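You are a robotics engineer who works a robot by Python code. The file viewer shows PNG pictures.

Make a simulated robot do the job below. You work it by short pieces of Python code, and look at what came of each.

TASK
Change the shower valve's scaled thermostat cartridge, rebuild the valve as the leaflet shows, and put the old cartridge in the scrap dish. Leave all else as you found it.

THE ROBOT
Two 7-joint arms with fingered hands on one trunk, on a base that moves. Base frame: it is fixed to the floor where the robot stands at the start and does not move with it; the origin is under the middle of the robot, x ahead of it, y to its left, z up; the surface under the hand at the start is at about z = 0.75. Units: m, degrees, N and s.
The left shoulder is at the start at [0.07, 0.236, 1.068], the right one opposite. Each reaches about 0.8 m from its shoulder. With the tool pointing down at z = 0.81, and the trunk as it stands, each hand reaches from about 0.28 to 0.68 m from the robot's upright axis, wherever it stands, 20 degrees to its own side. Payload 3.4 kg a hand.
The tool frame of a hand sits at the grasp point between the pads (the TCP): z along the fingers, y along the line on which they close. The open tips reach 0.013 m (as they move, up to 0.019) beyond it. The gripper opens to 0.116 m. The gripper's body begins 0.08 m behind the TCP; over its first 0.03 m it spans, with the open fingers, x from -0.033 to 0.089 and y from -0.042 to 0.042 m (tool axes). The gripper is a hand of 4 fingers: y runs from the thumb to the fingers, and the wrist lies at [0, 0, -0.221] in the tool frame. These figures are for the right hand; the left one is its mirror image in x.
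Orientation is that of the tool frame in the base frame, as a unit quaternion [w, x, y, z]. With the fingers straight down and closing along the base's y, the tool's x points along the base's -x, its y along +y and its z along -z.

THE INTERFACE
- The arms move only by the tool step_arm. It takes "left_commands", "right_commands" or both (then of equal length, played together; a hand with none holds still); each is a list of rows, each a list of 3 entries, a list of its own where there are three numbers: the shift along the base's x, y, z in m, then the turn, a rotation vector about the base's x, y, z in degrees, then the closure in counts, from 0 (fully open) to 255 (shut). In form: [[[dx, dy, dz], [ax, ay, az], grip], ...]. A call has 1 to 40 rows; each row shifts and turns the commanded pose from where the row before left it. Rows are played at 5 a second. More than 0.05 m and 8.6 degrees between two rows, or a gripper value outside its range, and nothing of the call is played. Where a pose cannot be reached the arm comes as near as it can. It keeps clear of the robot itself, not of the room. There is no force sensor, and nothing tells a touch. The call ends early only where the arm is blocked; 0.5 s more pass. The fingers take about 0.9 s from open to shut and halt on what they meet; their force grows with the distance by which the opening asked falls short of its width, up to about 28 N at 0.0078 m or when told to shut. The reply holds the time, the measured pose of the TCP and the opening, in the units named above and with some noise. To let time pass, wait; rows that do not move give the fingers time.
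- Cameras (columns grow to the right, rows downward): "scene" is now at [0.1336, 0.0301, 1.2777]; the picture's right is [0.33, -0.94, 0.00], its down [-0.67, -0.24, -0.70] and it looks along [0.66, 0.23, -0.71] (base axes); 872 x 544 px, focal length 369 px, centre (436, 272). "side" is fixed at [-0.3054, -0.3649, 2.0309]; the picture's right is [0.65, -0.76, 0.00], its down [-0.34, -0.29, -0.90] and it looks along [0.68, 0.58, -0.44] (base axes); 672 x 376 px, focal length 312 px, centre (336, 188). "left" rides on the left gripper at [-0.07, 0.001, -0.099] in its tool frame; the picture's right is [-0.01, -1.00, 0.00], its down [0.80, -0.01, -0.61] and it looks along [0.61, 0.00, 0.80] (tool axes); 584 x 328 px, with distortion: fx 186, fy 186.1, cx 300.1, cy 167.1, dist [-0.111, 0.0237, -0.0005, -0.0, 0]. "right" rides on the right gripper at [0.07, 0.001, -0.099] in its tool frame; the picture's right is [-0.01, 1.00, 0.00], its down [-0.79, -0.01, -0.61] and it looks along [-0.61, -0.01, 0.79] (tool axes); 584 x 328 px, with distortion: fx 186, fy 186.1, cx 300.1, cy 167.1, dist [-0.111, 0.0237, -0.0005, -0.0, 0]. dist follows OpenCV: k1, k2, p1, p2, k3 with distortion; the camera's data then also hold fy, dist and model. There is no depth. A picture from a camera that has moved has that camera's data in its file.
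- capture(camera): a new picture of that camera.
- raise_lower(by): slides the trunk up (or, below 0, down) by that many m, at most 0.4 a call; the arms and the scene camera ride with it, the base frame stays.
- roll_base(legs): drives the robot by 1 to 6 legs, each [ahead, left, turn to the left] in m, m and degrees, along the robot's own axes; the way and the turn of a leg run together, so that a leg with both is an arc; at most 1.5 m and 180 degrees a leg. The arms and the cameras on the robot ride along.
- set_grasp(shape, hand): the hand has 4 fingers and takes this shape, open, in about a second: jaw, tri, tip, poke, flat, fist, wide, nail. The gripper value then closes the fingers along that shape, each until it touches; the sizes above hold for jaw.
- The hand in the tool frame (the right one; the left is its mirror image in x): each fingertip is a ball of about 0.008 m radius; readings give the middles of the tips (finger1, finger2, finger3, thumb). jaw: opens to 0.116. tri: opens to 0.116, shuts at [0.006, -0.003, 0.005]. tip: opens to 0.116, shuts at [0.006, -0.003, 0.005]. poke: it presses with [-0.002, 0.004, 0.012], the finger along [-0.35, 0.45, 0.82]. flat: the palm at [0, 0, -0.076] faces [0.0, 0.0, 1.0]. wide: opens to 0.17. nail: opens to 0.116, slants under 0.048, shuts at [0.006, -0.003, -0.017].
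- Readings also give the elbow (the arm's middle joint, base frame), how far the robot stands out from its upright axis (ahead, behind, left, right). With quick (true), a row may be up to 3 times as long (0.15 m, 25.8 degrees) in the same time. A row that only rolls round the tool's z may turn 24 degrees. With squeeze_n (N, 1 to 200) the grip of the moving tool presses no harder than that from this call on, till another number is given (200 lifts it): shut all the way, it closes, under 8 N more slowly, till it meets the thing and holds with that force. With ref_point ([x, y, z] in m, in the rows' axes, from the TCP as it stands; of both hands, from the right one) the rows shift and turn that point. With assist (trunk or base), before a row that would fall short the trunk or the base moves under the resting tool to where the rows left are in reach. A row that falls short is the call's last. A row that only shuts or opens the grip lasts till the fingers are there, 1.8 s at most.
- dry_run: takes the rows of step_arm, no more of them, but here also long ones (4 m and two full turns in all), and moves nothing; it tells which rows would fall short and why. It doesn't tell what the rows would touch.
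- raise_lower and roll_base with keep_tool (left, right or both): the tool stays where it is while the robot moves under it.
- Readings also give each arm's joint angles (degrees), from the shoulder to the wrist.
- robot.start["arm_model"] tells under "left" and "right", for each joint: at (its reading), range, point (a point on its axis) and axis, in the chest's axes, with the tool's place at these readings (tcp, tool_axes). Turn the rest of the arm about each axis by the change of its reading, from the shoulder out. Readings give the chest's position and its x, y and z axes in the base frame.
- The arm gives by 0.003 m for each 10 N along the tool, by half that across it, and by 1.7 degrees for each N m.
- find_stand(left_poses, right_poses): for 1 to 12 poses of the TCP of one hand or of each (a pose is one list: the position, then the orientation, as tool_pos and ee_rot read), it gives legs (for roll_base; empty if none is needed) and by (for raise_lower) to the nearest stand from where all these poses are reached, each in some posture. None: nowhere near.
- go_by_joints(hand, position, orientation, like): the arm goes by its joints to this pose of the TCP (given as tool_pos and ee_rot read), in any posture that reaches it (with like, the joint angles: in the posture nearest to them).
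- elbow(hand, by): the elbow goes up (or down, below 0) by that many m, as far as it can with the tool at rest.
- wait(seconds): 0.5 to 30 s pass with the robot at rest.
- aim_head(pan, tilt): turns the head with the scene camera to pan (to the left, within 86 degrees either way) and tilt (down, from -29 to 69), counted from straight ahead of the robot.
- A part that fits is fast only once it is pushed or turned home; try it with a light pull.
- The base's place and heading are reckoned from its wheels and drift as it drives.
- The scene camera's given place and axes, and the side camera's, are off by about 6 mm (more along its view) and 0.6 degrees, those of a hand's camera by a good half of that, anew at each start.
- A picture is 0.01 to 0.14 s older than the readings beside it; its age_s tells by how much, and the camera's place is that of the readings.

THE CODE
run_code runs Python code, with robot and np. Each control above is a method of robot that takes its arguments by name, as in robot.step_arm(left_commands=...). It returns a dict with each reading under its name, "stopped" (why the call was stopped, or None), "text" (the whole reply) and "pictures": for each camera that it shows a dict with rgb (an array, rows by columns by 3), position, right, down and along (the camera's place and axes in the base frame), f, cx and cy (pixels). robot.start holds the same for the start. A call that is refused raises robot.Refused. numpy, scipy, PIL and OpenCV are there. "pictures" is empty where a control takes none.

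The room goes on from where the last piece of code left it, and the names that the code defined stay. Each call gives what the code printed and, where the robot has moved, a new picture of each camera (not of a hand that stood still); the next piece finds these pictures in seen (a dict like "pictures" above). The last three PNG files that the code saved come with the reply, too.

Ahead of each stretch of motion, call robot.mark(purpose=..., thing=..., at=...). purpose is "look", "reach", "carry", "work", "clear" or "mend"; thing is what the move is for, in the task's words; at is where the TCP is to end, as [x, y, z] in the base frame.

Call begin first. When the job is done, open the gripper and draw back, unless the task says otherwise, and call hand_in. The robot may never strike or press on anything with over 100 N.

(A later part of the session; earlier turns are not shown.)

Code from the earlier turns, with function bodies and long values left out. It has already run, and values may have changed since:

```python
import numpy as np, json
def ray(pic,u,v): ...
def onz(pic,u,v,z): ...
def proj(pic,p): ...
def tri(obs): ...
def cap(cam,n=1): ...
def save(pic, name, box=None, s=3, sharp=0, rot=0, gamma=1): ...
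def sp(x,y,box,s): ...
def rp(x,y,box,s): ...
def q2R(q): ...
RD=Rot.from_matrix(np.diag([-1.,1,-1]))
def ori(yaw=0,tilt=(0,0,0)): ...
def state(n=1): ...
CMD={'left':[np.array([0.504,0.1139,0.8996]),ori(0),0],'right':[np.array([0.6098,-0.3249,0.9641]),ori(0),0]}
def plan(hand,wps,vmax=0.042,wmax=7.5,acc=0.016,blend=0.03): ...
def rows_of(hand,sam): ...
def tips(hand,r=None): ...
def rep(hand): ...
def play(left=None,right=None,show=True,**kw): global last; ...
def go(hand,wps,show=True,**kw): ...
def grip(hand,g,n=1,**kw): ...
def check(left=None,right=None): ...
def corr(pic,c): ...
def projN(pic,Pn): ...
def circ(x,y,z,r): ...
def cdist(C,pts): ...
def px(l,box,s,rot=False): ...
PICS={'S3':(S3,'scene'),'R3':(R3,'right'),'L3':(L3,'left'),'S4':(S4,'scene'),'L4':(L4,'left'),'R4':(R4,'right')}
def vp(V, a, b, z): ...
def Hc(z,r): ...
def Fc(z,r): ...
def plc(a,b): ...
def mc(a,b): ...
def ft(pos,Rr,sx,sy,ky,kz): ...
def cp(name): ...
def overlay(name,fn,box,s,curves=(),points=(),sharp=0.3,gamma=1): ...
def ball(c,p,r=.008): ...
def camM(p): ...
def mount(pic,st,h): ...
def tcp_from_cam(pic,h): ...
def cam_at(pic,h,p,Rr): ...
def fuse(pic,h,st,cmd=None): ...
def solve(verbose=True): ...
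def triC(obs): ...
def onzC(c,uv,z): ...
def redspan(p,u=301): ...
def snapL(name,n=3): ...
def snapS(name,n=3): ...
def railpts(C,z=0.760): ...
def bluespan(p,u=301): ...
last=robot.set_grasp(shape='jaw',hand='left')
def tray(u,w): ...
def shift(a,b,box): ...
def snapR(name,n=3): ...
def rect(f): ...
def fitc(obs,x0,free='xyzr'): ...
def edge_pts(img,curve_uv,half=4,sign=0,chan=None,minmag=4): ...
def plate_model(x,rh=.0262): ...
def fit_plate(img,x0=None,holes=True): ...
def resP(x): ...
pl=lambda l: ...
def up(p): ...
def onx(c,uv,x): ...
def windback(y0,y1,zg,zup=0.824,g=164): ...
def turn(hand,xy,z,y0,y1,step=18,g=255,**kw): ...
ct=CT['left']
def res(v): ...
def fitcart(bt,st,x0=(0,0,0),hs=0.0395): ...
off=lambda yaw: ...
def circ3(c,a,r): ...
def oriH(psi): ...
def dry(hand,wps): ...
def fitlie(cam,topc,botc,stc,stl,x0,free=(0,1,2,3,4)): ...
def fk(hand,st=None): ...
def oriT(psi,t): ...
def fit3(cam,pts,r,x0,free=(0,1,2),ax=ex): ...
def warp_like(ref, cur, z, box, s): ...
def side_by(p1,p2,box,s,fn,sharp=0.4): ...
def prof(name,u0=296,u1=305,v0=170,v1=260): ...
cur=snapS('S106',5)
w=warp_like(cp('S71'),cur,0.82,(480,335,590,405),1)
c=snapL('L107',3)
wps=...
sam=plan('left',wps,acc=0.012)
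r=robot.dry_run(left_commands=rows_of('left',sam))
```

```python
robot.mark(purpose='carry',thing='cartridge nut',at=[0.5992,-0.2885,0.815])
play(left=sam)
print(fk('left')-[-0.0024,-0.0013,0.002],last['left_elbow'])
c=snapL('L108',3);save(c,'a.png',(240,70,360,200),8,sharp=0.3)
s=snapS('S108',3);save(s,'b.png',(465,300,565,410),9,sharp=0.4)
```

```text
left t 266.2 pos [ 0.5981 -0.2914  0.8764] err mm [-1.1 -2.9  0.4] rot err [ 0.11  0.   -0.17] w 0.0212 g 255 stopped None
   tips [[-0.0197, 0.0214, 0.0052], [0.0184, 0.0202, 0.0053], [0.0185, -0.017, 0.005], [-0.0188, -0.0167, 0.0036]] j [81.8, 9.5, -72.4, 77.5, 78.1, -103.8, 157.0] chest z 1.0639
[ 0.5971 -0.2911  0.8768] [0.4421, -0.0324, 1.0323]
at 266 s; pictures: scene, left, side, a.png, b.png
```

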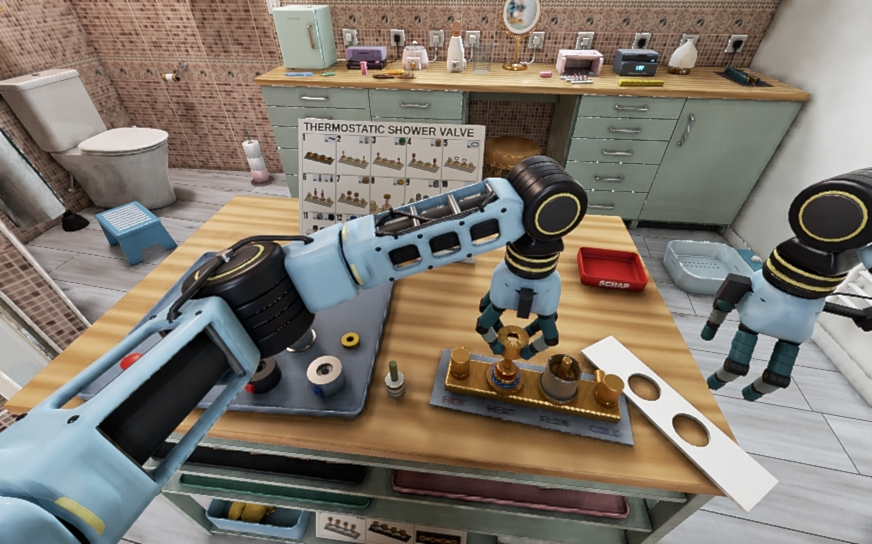

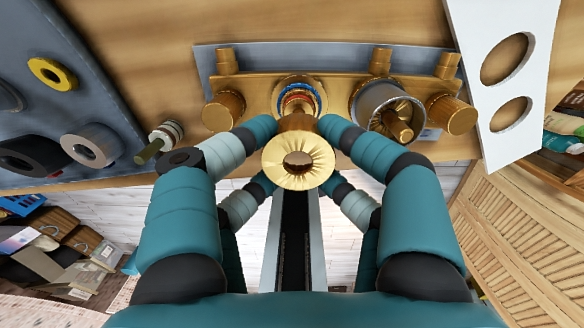

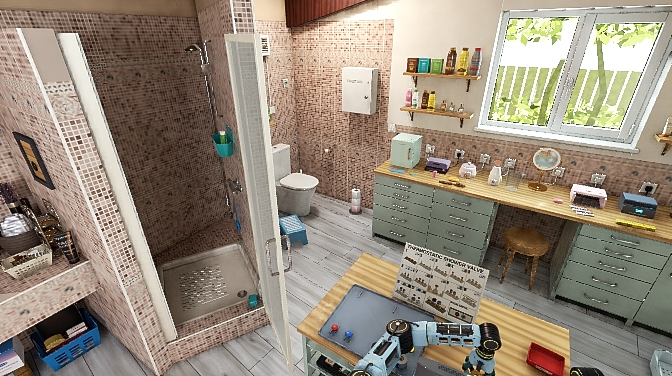

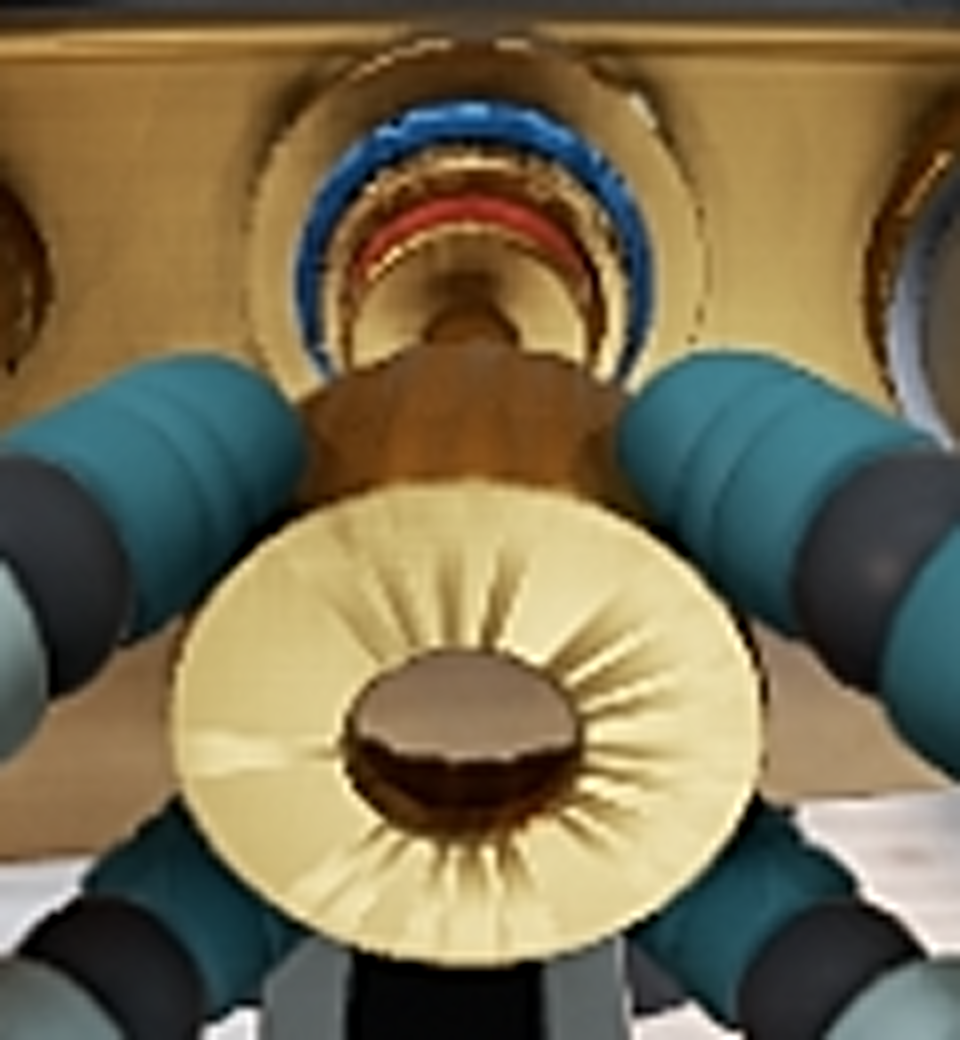

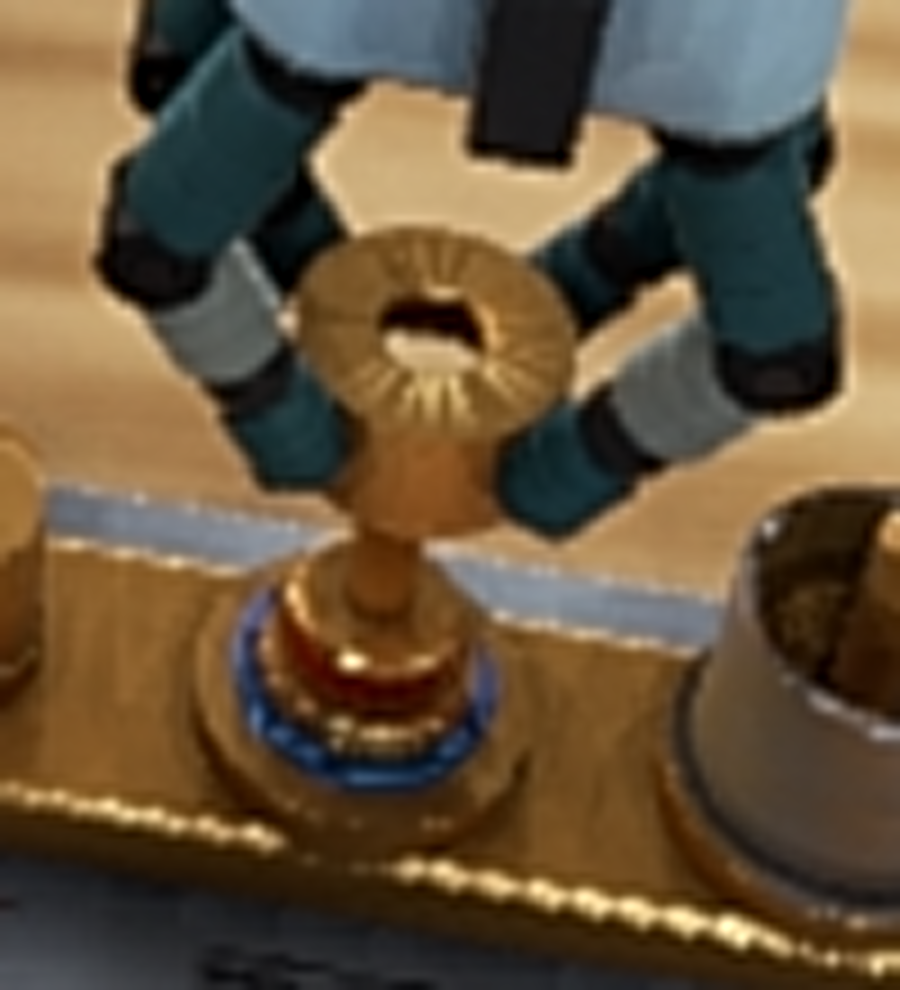

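```python
b=(240,70,360,200)
seal=px([(297,290),(310,215),(370,135),(470,100),(570,130),(635,205),(653,290),(640,360),(308,360)],b,8)
top=px([(170,720),(200,610),(300,520),(465,481),(630,520),(735,610),(765,720),(730,840),(620,935),(467,967),(320,935),(205,840)],b,8)
print(fitc([(ct,seal)],[0,0,0.8765-0.7872,0.0222],'xy'),fitc([(ct,seal)],[0,0,0.8765-0.7872,0.0222],'xyz'))
print(fitc([(ct,top)],[0,0,-0.0045,0.0217],'xy'),fitc([(ct,top)],[0,0,-0.0045,0.0217],'xyz'))
Pn2=np.array([0.6002,-0.2884])
go('left',[dict(p=np.r_[Pn2,0.862],v=0.008,b=0.003),dict(p=np.r_[Pn2,0.820],v=0.008)])
print(fk('left')-[-0.0024,-0.0013,0.002])
c=snapL('L109',3);save(c,'a.png',(240,80,360,220),8,sharp=0.3)
s=snapS('S109',3);save(s,'b.png',(465,320,555,410),10,sharp=0.4)
```

```text
(array([-0.002 ,  0.0015,  0.0893,  0.0222]), 0.52) (array([-0.0028,  0.0015,  0.0859,  0.0222]), 0.38)
(array([ 0.0002,  0.0016, -0.0045,  0.0217]), 0.75) (array([-0.001 ,  0.0015, -0.0065,  0.0217]), 0.18)
left t 268.2 pos [ 0.5993 -0.2908  0.8197] err mm [-0.9 -2.4 -0.3] rot err [ 0.11  0.   -0.17] w 0.0212 g 255 stopped None
   tips [[-0.0197, 0.0214, 0.0052], [0.0184, 0.0202, 0.0053], [0.0185, -0.017, 0.005], [-0.0188, -0.0167, 0.0036]] j [77.8, 10.3, -76.7, 77.3, 75.6, -97.9, 156.2] chest z 1.0615
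[ 0.5993 -0.2916  0.8212]
at 268 s; pictures: scene, left, side, a.png, b.png
```

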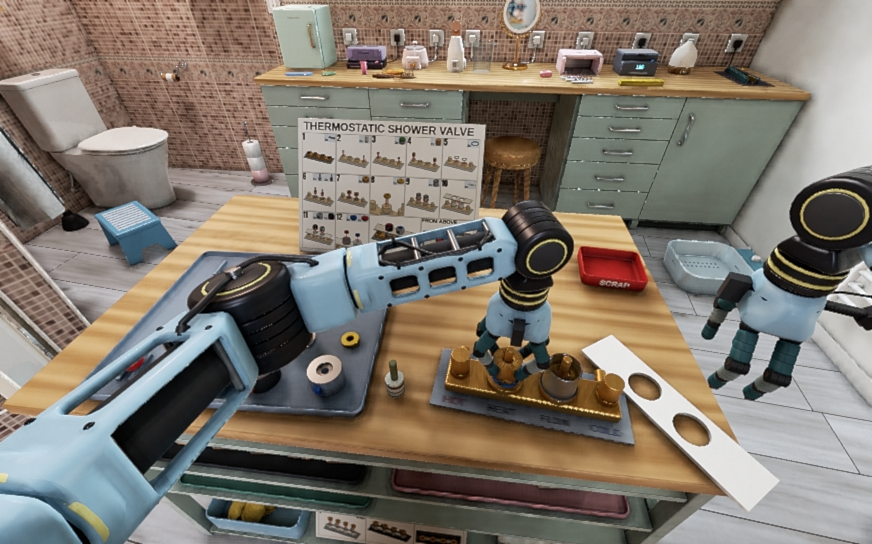

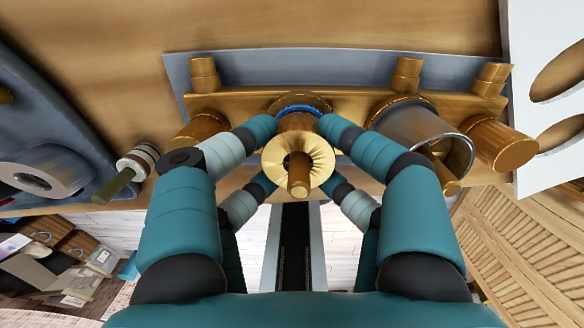

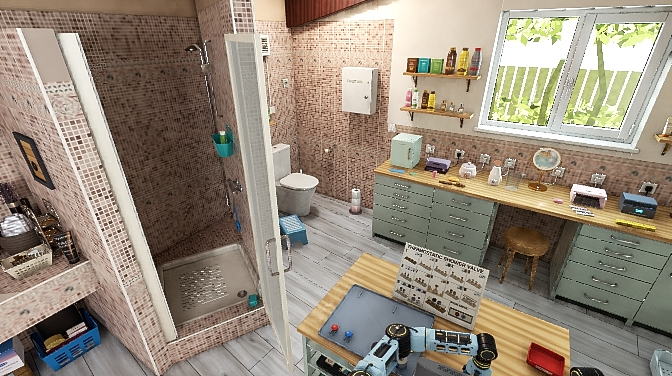

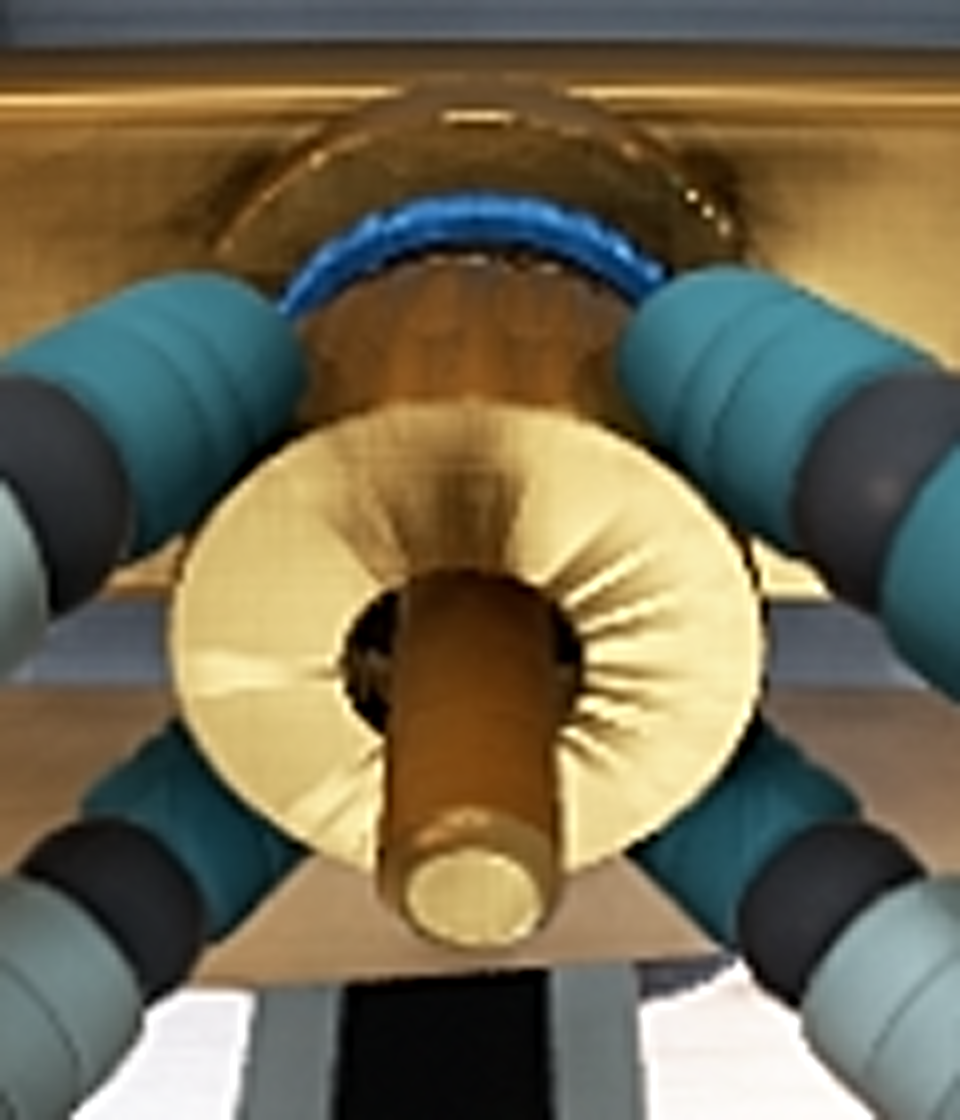

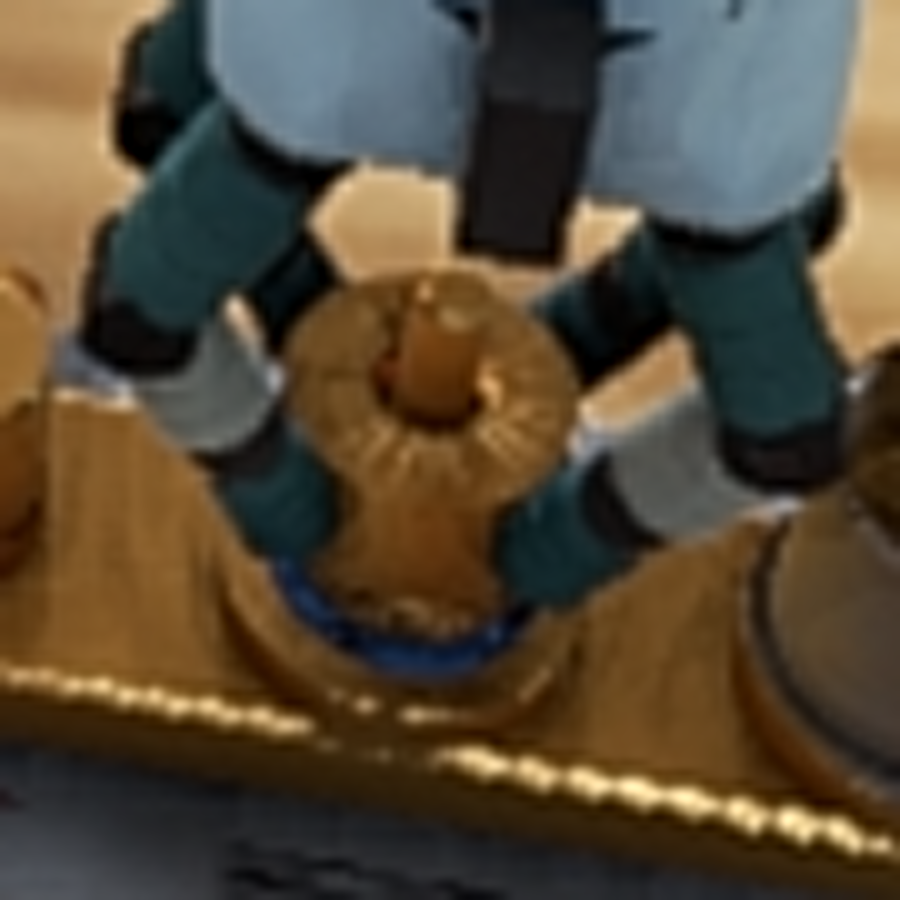

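```python
Pn2=Pn2+[0,-0.0006]
go('left',[dict(p=np.r_[Pn2,0.8115],v=0.003)])
print(fk('left')-[-0.0024,-0.0013,0.002])
c=snapL('L110',3);save(c,'a.png',(240,80,360,230),7,sharp=0.3)
print(shift(cp('L109'),c,(262,128,335,160)))
s=snapS('S110',3);save(s,'b.png',(465,320,555,410),10,sharp=0.4)
for n in ['L60','L61','L62','L63','L64','L65','L66','L67','L68','L69']:
    print(n,tcp_from_cam(PICS[n][0],'left')[0].round(4), np.round(np.degrees((tcp_from_cam(PICS[n][0],'left')[1]*RD.inv()).as_rotvec())[2]))
```

```text
left t 269.1 pos [ 0.5987 -0.2921  0.8128] err mm [-1.5 -3.1  1.3] rot err [ 0.11  0.   -0.17] w 0.0212 g 255 stopped None
   tips [[-0.0185, 0.0199, 0.0037], [0.019, 0.0201, 0.0038], [0.0185, -0.017, 0.005], [-0.0188, -0.0167, 0.0036]] j [77.0, 10.1, -77.1, 76.7, 74.9, -97.1, 156.0] chest z 1.0612
[ 0.5988 -0.2901  0.8126]
(array([0.2203, 0.2569], dtype=float32), 0.976)
L60 [ 0.5993 -0.29    0.8095] 92.0
L61 [ 0.5982 -0.2896  0.812 ] 2.0
L62 [ 0.5983 -0.2898  0.8129] 2.0
L63 [ 0.5991 -0.2897  0.8105] 92.0
L64 [ 0.5984 -0.2897  0.8142] 2.0
L65 [ 0.5988 -0.29    0.8148] 14.0
L66 [ 0.5989 -0.2906  0.8119] 92.0
L67 [ 0.5991 -0.2895  0.8159] 2.0
L68 [ 0.5984 -0.2897  0.8148] 92.0
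L69 [ 0.5989 -0.2887  0.8208] -133.0
at 269 s; pictures: scene, left, side, a.png, b.png
```

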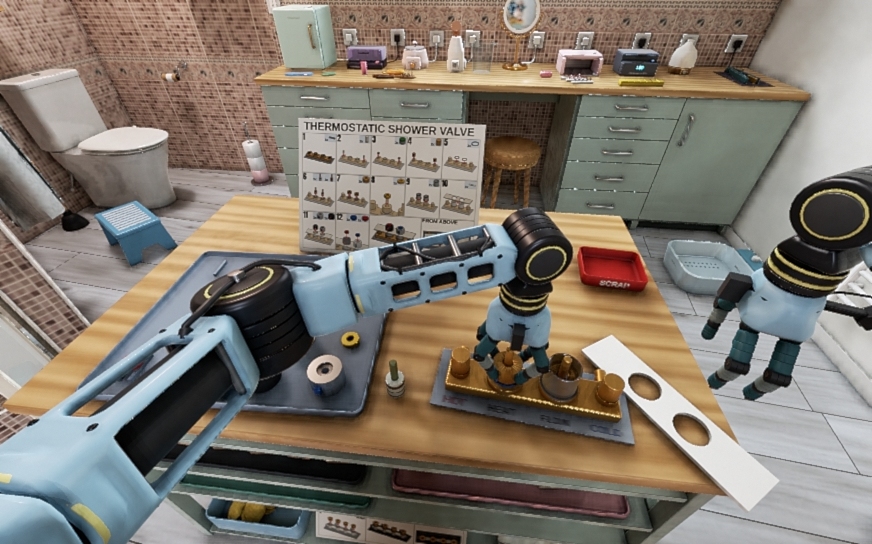

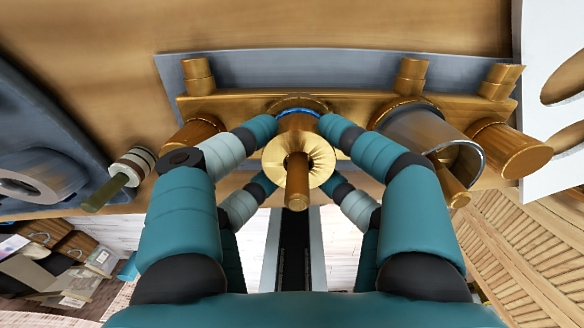

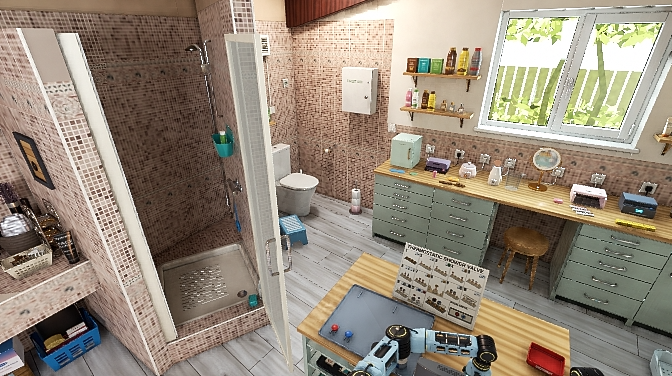

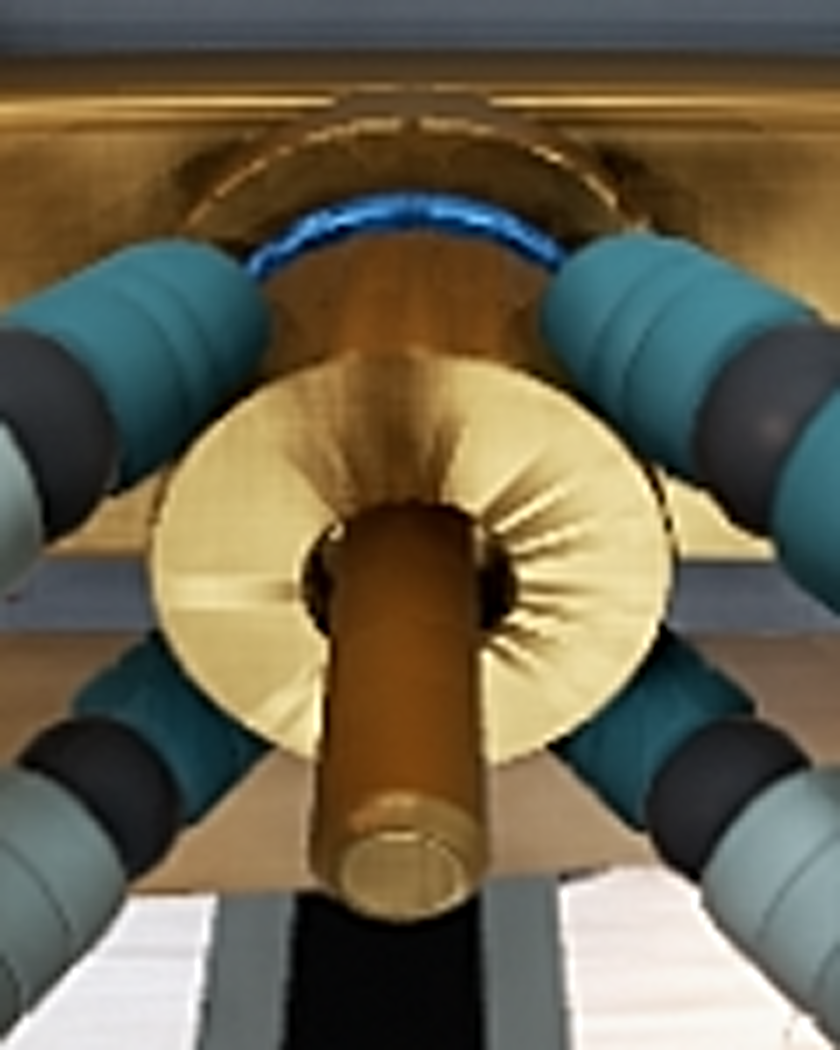

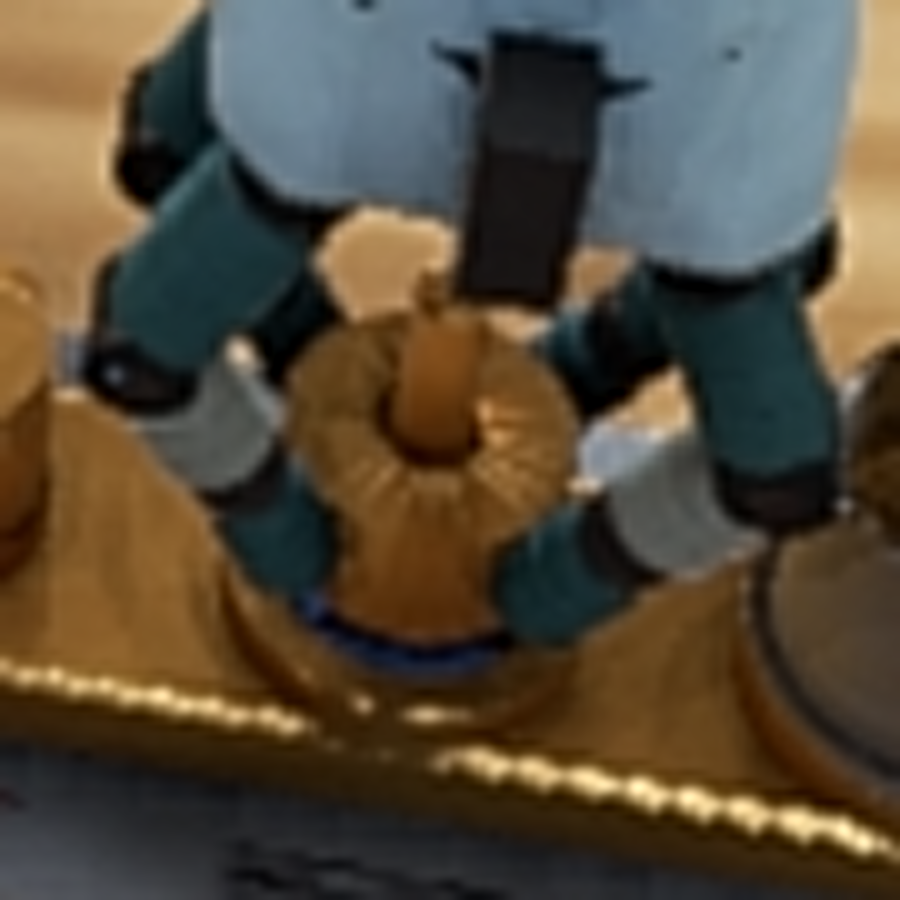

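```python
robot.mark(purpose='work',thing='cartridge nut',at=[0.600,-0.288,0.808])
ax=Pn2+ori(2).apply([0,0.0014,0])[:2]
ys=np.r_[2,2-4,np.linspace(-9,-263,31),-268][1:]
sam=[(np.r_[ax-ori(y).apply([0,0.0014,0])[:2],0.8110-0.0015*(2-y)/360],ori(y),255) for y in ys]
print(len(sam),np.abs(np.diff(ys)).max())
play(left=sam)
print(fk('left')-[-0.0024,-0.0013,0.002])
c=snapL('L111',3);save(c,'a.png',(240,80,360,230),7,sharp=0.3)
s=snapS('S111',3);save(s,'b.png',(465,320,555,410),10,sharp=0.4)
```

```text
33 8.466666666666669
left t 276.2 pos [ 0.5995 -0.2903  0.8118] err mm [-2.1 -2.7  1.9] rot err [ 0.07  0.41 -0.22] w 0.0212 g 255 stopped None
   tips [[-0.0185, 0.0199, 0.0037], [0.019, 0.0201, 0.0038], [0.0185, -0.017, 0.005], [-0.0192, -0.0165, 0.0044]] j [83.5, 11.3, -86.8, 76.4, 83.6, -90.4, -113.3] chest z 1.0653
[ 0.5988 -0.2911  0.8111]
at 276 s; pictures: scene, left, side, a.png, b.png
```

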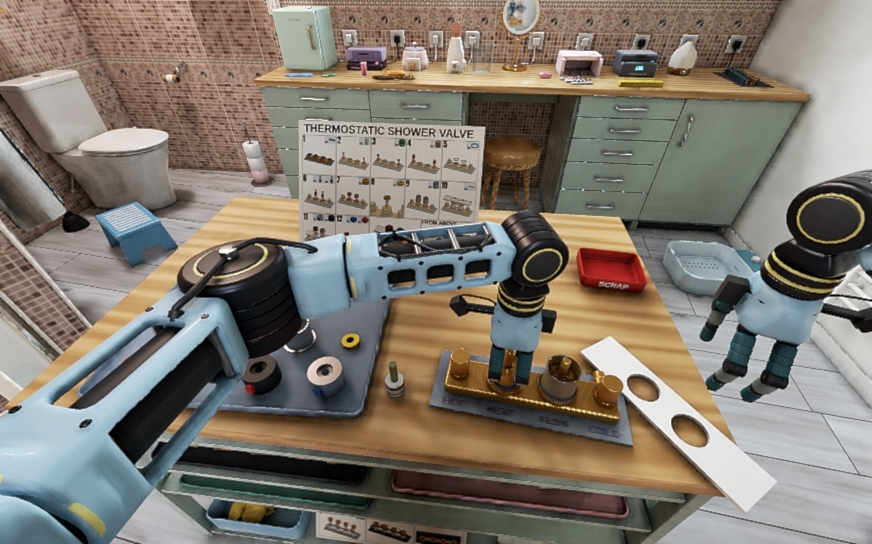

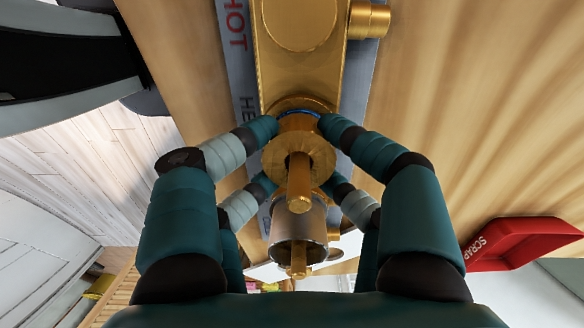

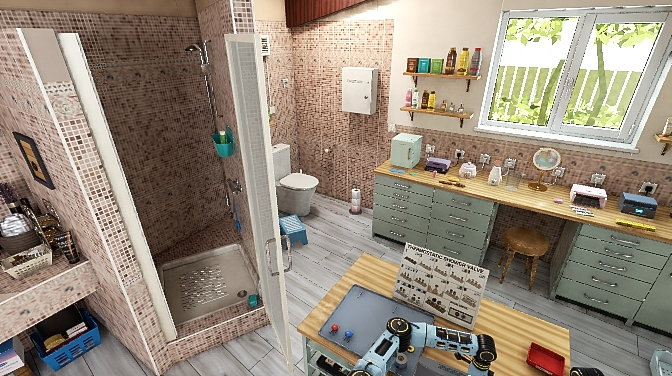

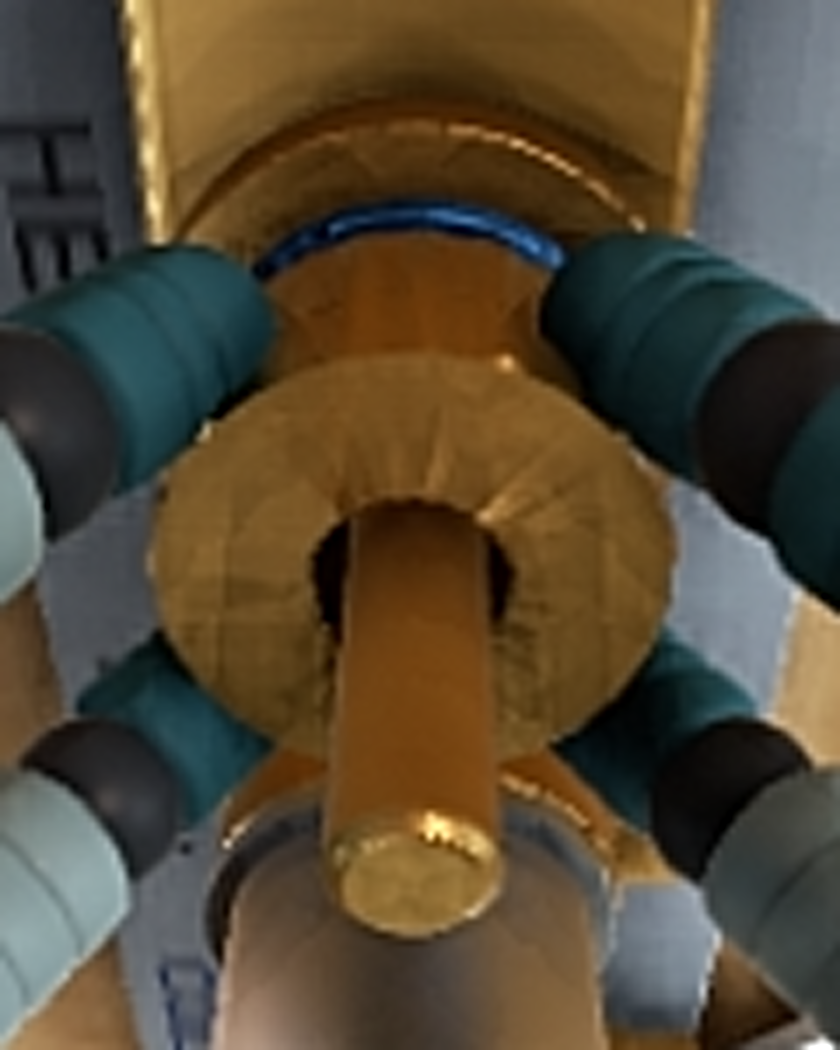

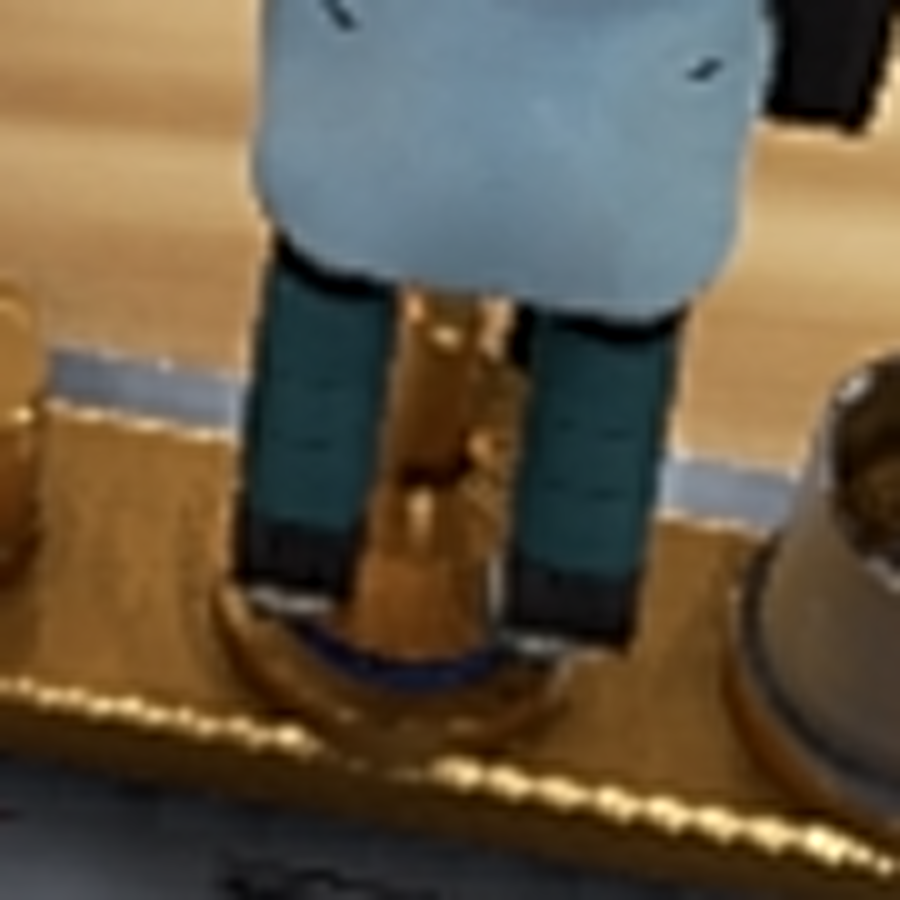

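```python
Hc_=np.array([0.6003,-0.2876])
p0=CMD['left'][0]
sam=windback(-268,2,0.8105)
sam=[(np.r_[p0[:2],0.8112],ori(-268),255),(np.r_[p0[:2],0.8112],ori(-268),164)]+sam[2:]
play(left=sam)
print(fk('left')-[-0.0024,-0.0013,0.002])
c=snapL('L112',3);side_by(cp('L110'),c,(250,90,350,225),6,'a.png')
```

```text
left t 281.8 pos [ 0.6    -0.2882  0.8116] err mm [-0.3 -0.6  1.1] rot err [ 0.11  0.23 -0.4 ] w 0.0411 g 164 stopped None
   tips [[-0.0187, 0.0289, 0.0046], [0.0192, 0.0294, 0.0046], [0.0184, -0.0292, 0.0029], [-0.0187, -0.0295, 0.005]] j [77.6, 10.6, -78.2, 76.7, 75.9, -96.3, 155.6] chest z 1.0604
[ 0.5997 -0.2897  0.8096]
at 282 s; pictures: scene, left, side, a.png
```

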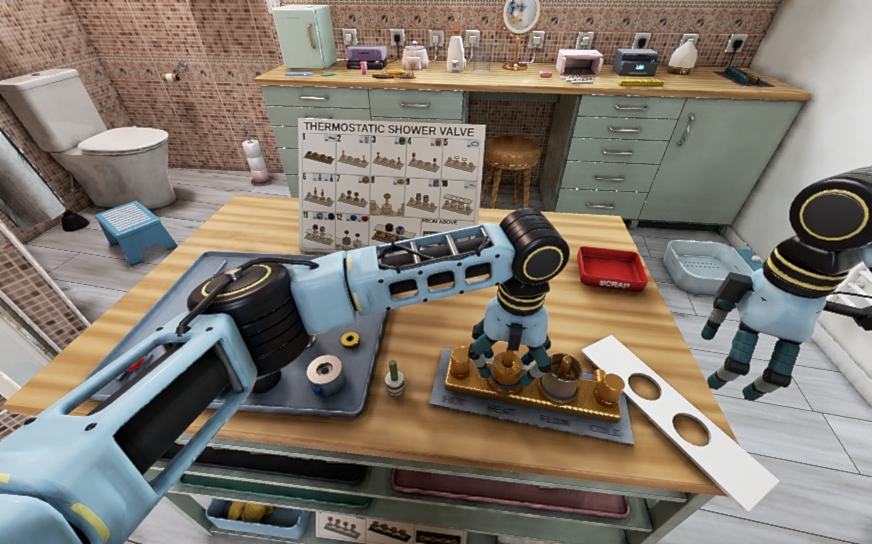

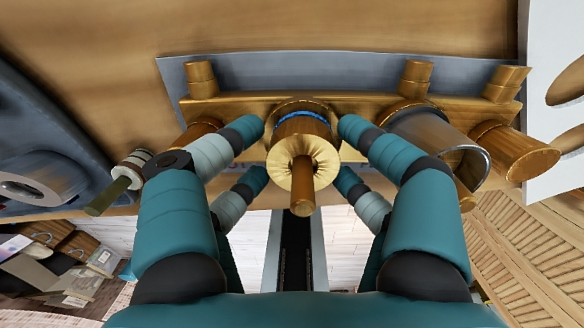

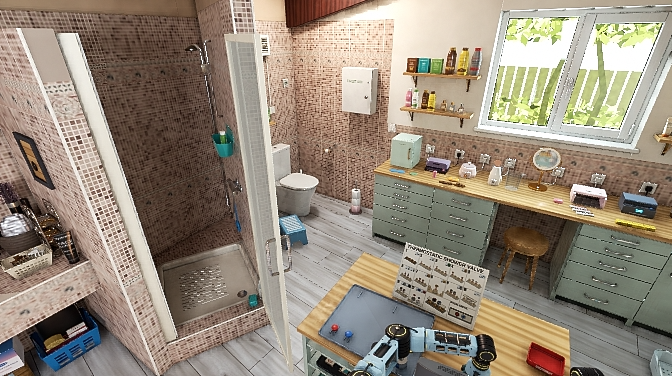

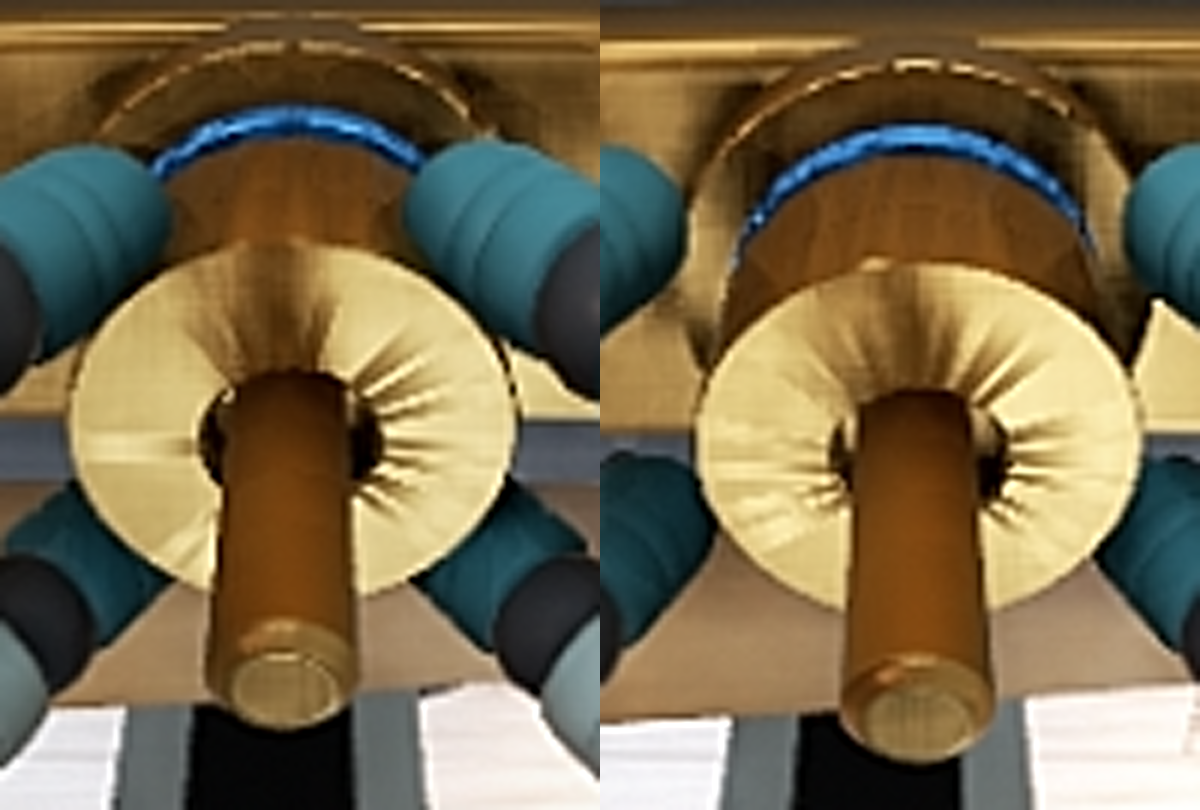

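```python
Hc_=np.array([0.5996,-0.2884])
play(left=[(np.r_[Hc_,0.8105],ori(2),172),(np.r_[Hc_,0.8105],ori(2),255)],show=False)
c0=snapL('L113',2)
turn('left',Hc_,0.8094,2,-268)
print(fk('left')-[-0.0024,-0.0013,0.002])
c=snapL('L114',3);side_by(c0,c,(250,90,350,225),6,'a.png')
```

```text
left t 287.1 pos [ 0.5982 -0.2893  0.8105] err mm [-1.4 -0.9  1.1] rot err [-0.25  0.24 -0.38] w 0.0248 g 255 stopped None
   tips [[-0.0191, 0.0188, 0.0041], [0.0188, 0.0193, 0.0037], [0.0183, -0.0202, 0.0043], [-0.0203, -0.0188, 0.0041]] j [83.8, 11.5, -87.9, 77.1, 84.1, -89.4, -113.0] chest z 1.0666
[ 0.5984 -0.2896  0.8085]
at 287 s; pictures: scene, left, side, a.png
```

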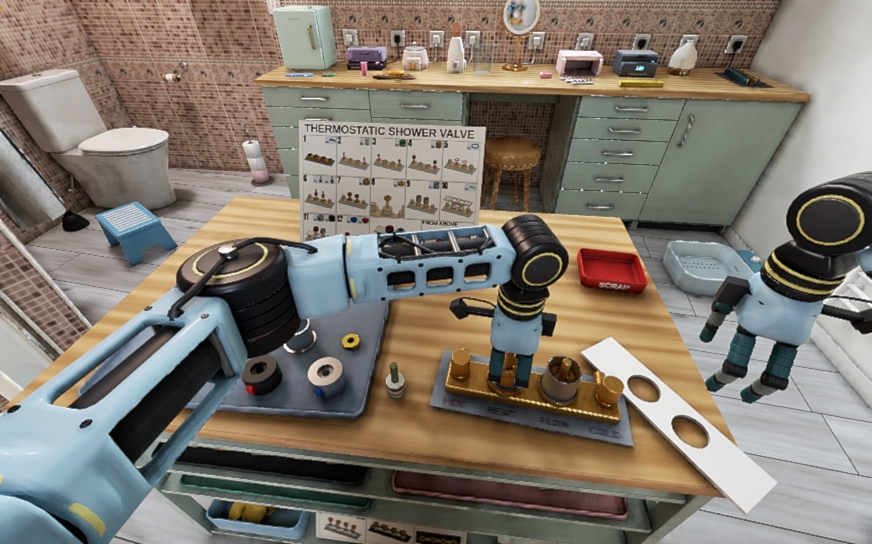

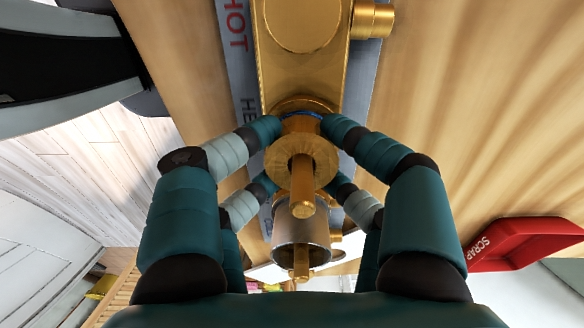

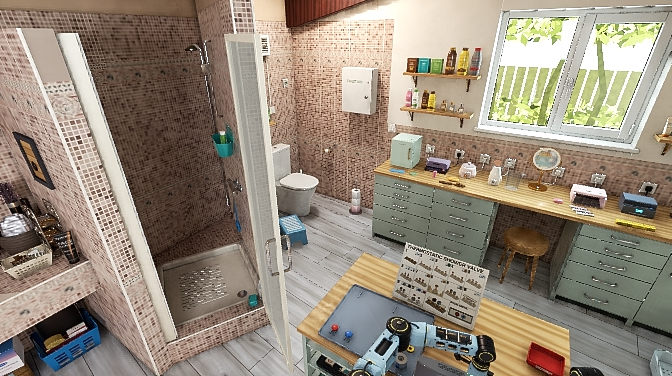

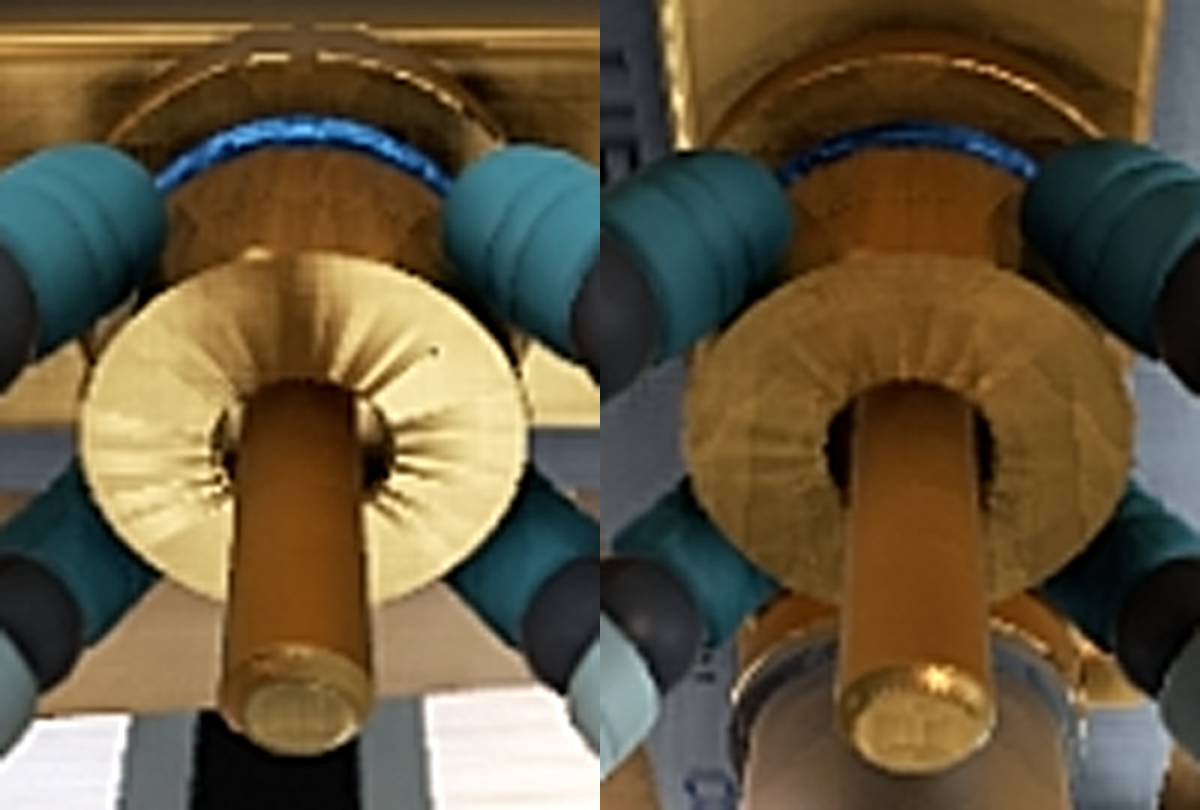

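```python
sam=windback(-268,2,0.8094)
play(left=sam[1:]+[(np.r_[Hc_,0.8094],ori(2),255)],show=True)
c0=snapL('L115',2)
turn('left',Hc_,0.8083,2,-268)
print(fk('left')-[-0.0024,-0.0013,0.002])
c=snapL('L116',3);side_by(c0,c,(250,90,350,228),6,'a.png')
```

```text
left t 293.5 pos [ 0.5978 -0.2903  0.8097] err mm [-1.8 -1.9  0.3] rot err [ 0.23  0.23 -0.17] w 0.0271 g 255 stopped None
   tips [[-0.0191, 0.0205, 0.0038], [0.0193, 0.0168, 0.0039], [0.0189, -0.019, 0.0048], [-0.0187, -0.0218, 0.0036]] j [78.4, 11.0, -80.4, 77.4, 77.2, -94.7, 156.6] chest z 1.0653
left t 297.5 pos [ 0.5994 -0.2918  0.8085] err mm [-0.2 -3.4  0.2] rot err [-0.17  0.32 -0.06] w 0.0266 g 255 stopped None
   tips [[-0.0192, 0.0193, 0.0039], [0.0193, 0.0168, 0.0039], [0.0189, -0.019, 0.0048], [-0.0187, -0.0218, 0.0036]] j [84.0, 11.6, -88.8, 77.3, 84.3, -88.4, -112.5] chest z 1.0703
[ 0.599  -0.2908  0.8086]
at 298 s; pictures: scene, side, a.png
```

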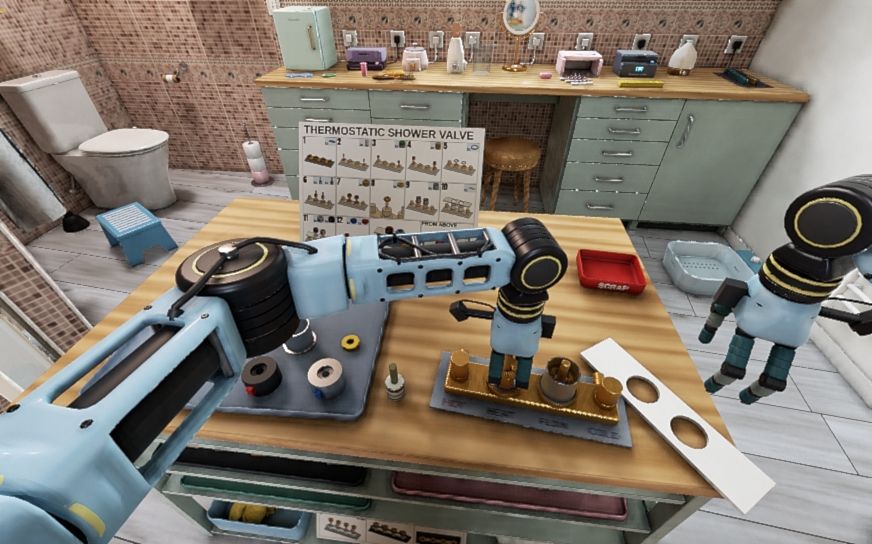

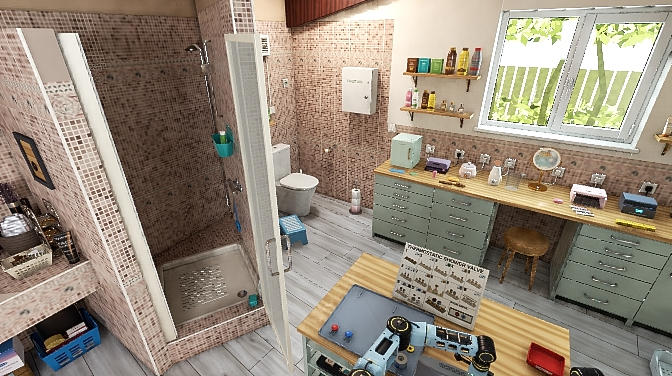

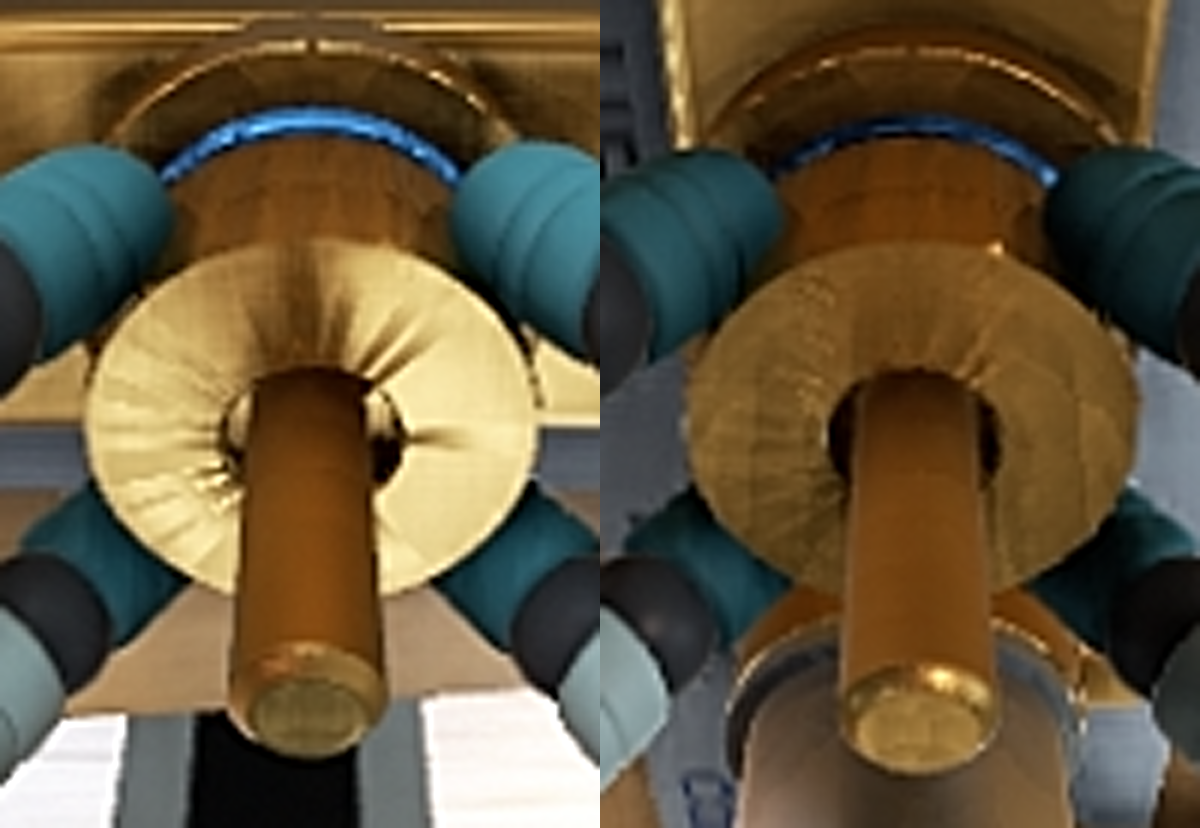

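```python
Hc_=np.array([0.5998,-0.2883])
sam=windback(-268,2,0.8083)
sam[1]=(CMD['left'][0],ori(-268),164)
play(left=sam[1:]+[(np.r_[Hc_,0.8083],ori(2),255)],show=True)
c0=snapL('L117',3)
sam=[(np.r_[Hc_,0.8074],ori(y),255) for y in [-4,-22,-40,-58,-76,-94,-112,-130,-148,-163,-175,-185,-193,-200,-206,-212,-218,-223]]
play(left=sam)
c=snapL('L118',3);side_by(c0,c,(250,90,350,228),6,'a.png')
```

```text
left t 303.7 pos [ 0.5994 -0.2909  0.8092] err mm [-0.4 -2.6  0.9] rot err [ 0.34  0.12 -0.28] w 0.0244 g 255 stopped None
   tips [[-0.0192, 0.0193, 0.0039], [0.0195, 0.0188, 0.0042], [0.0189, -0.019, 0.0048], [-0.0193, -0.0193, 0.0048]] j [77.4, 10.8, -80.0, 77.0, 76.0, -94.5, 156.1] chest z 1.0702
left t 308.0 pos [ 0.5986 -0.2905  0.8078] err mm [-1.2 -2.2  0.4] rot err [ 0.15  0.06 -0.18] w 0.0244 g 255 stopped None
   tips [[-0.0192, 0.0193, 0.0039], [0.0195, 0.0188, 0.0042], [0.0189, -0.019, 0.0048], [-0.019, -0.0181, 0.0035]] j [83.1, 11.5, -87.6, 76.8, 83.2, -89.4, -68.0] chest z 1.0683
at 308 s; pictures: scene, left, side, a.png
```

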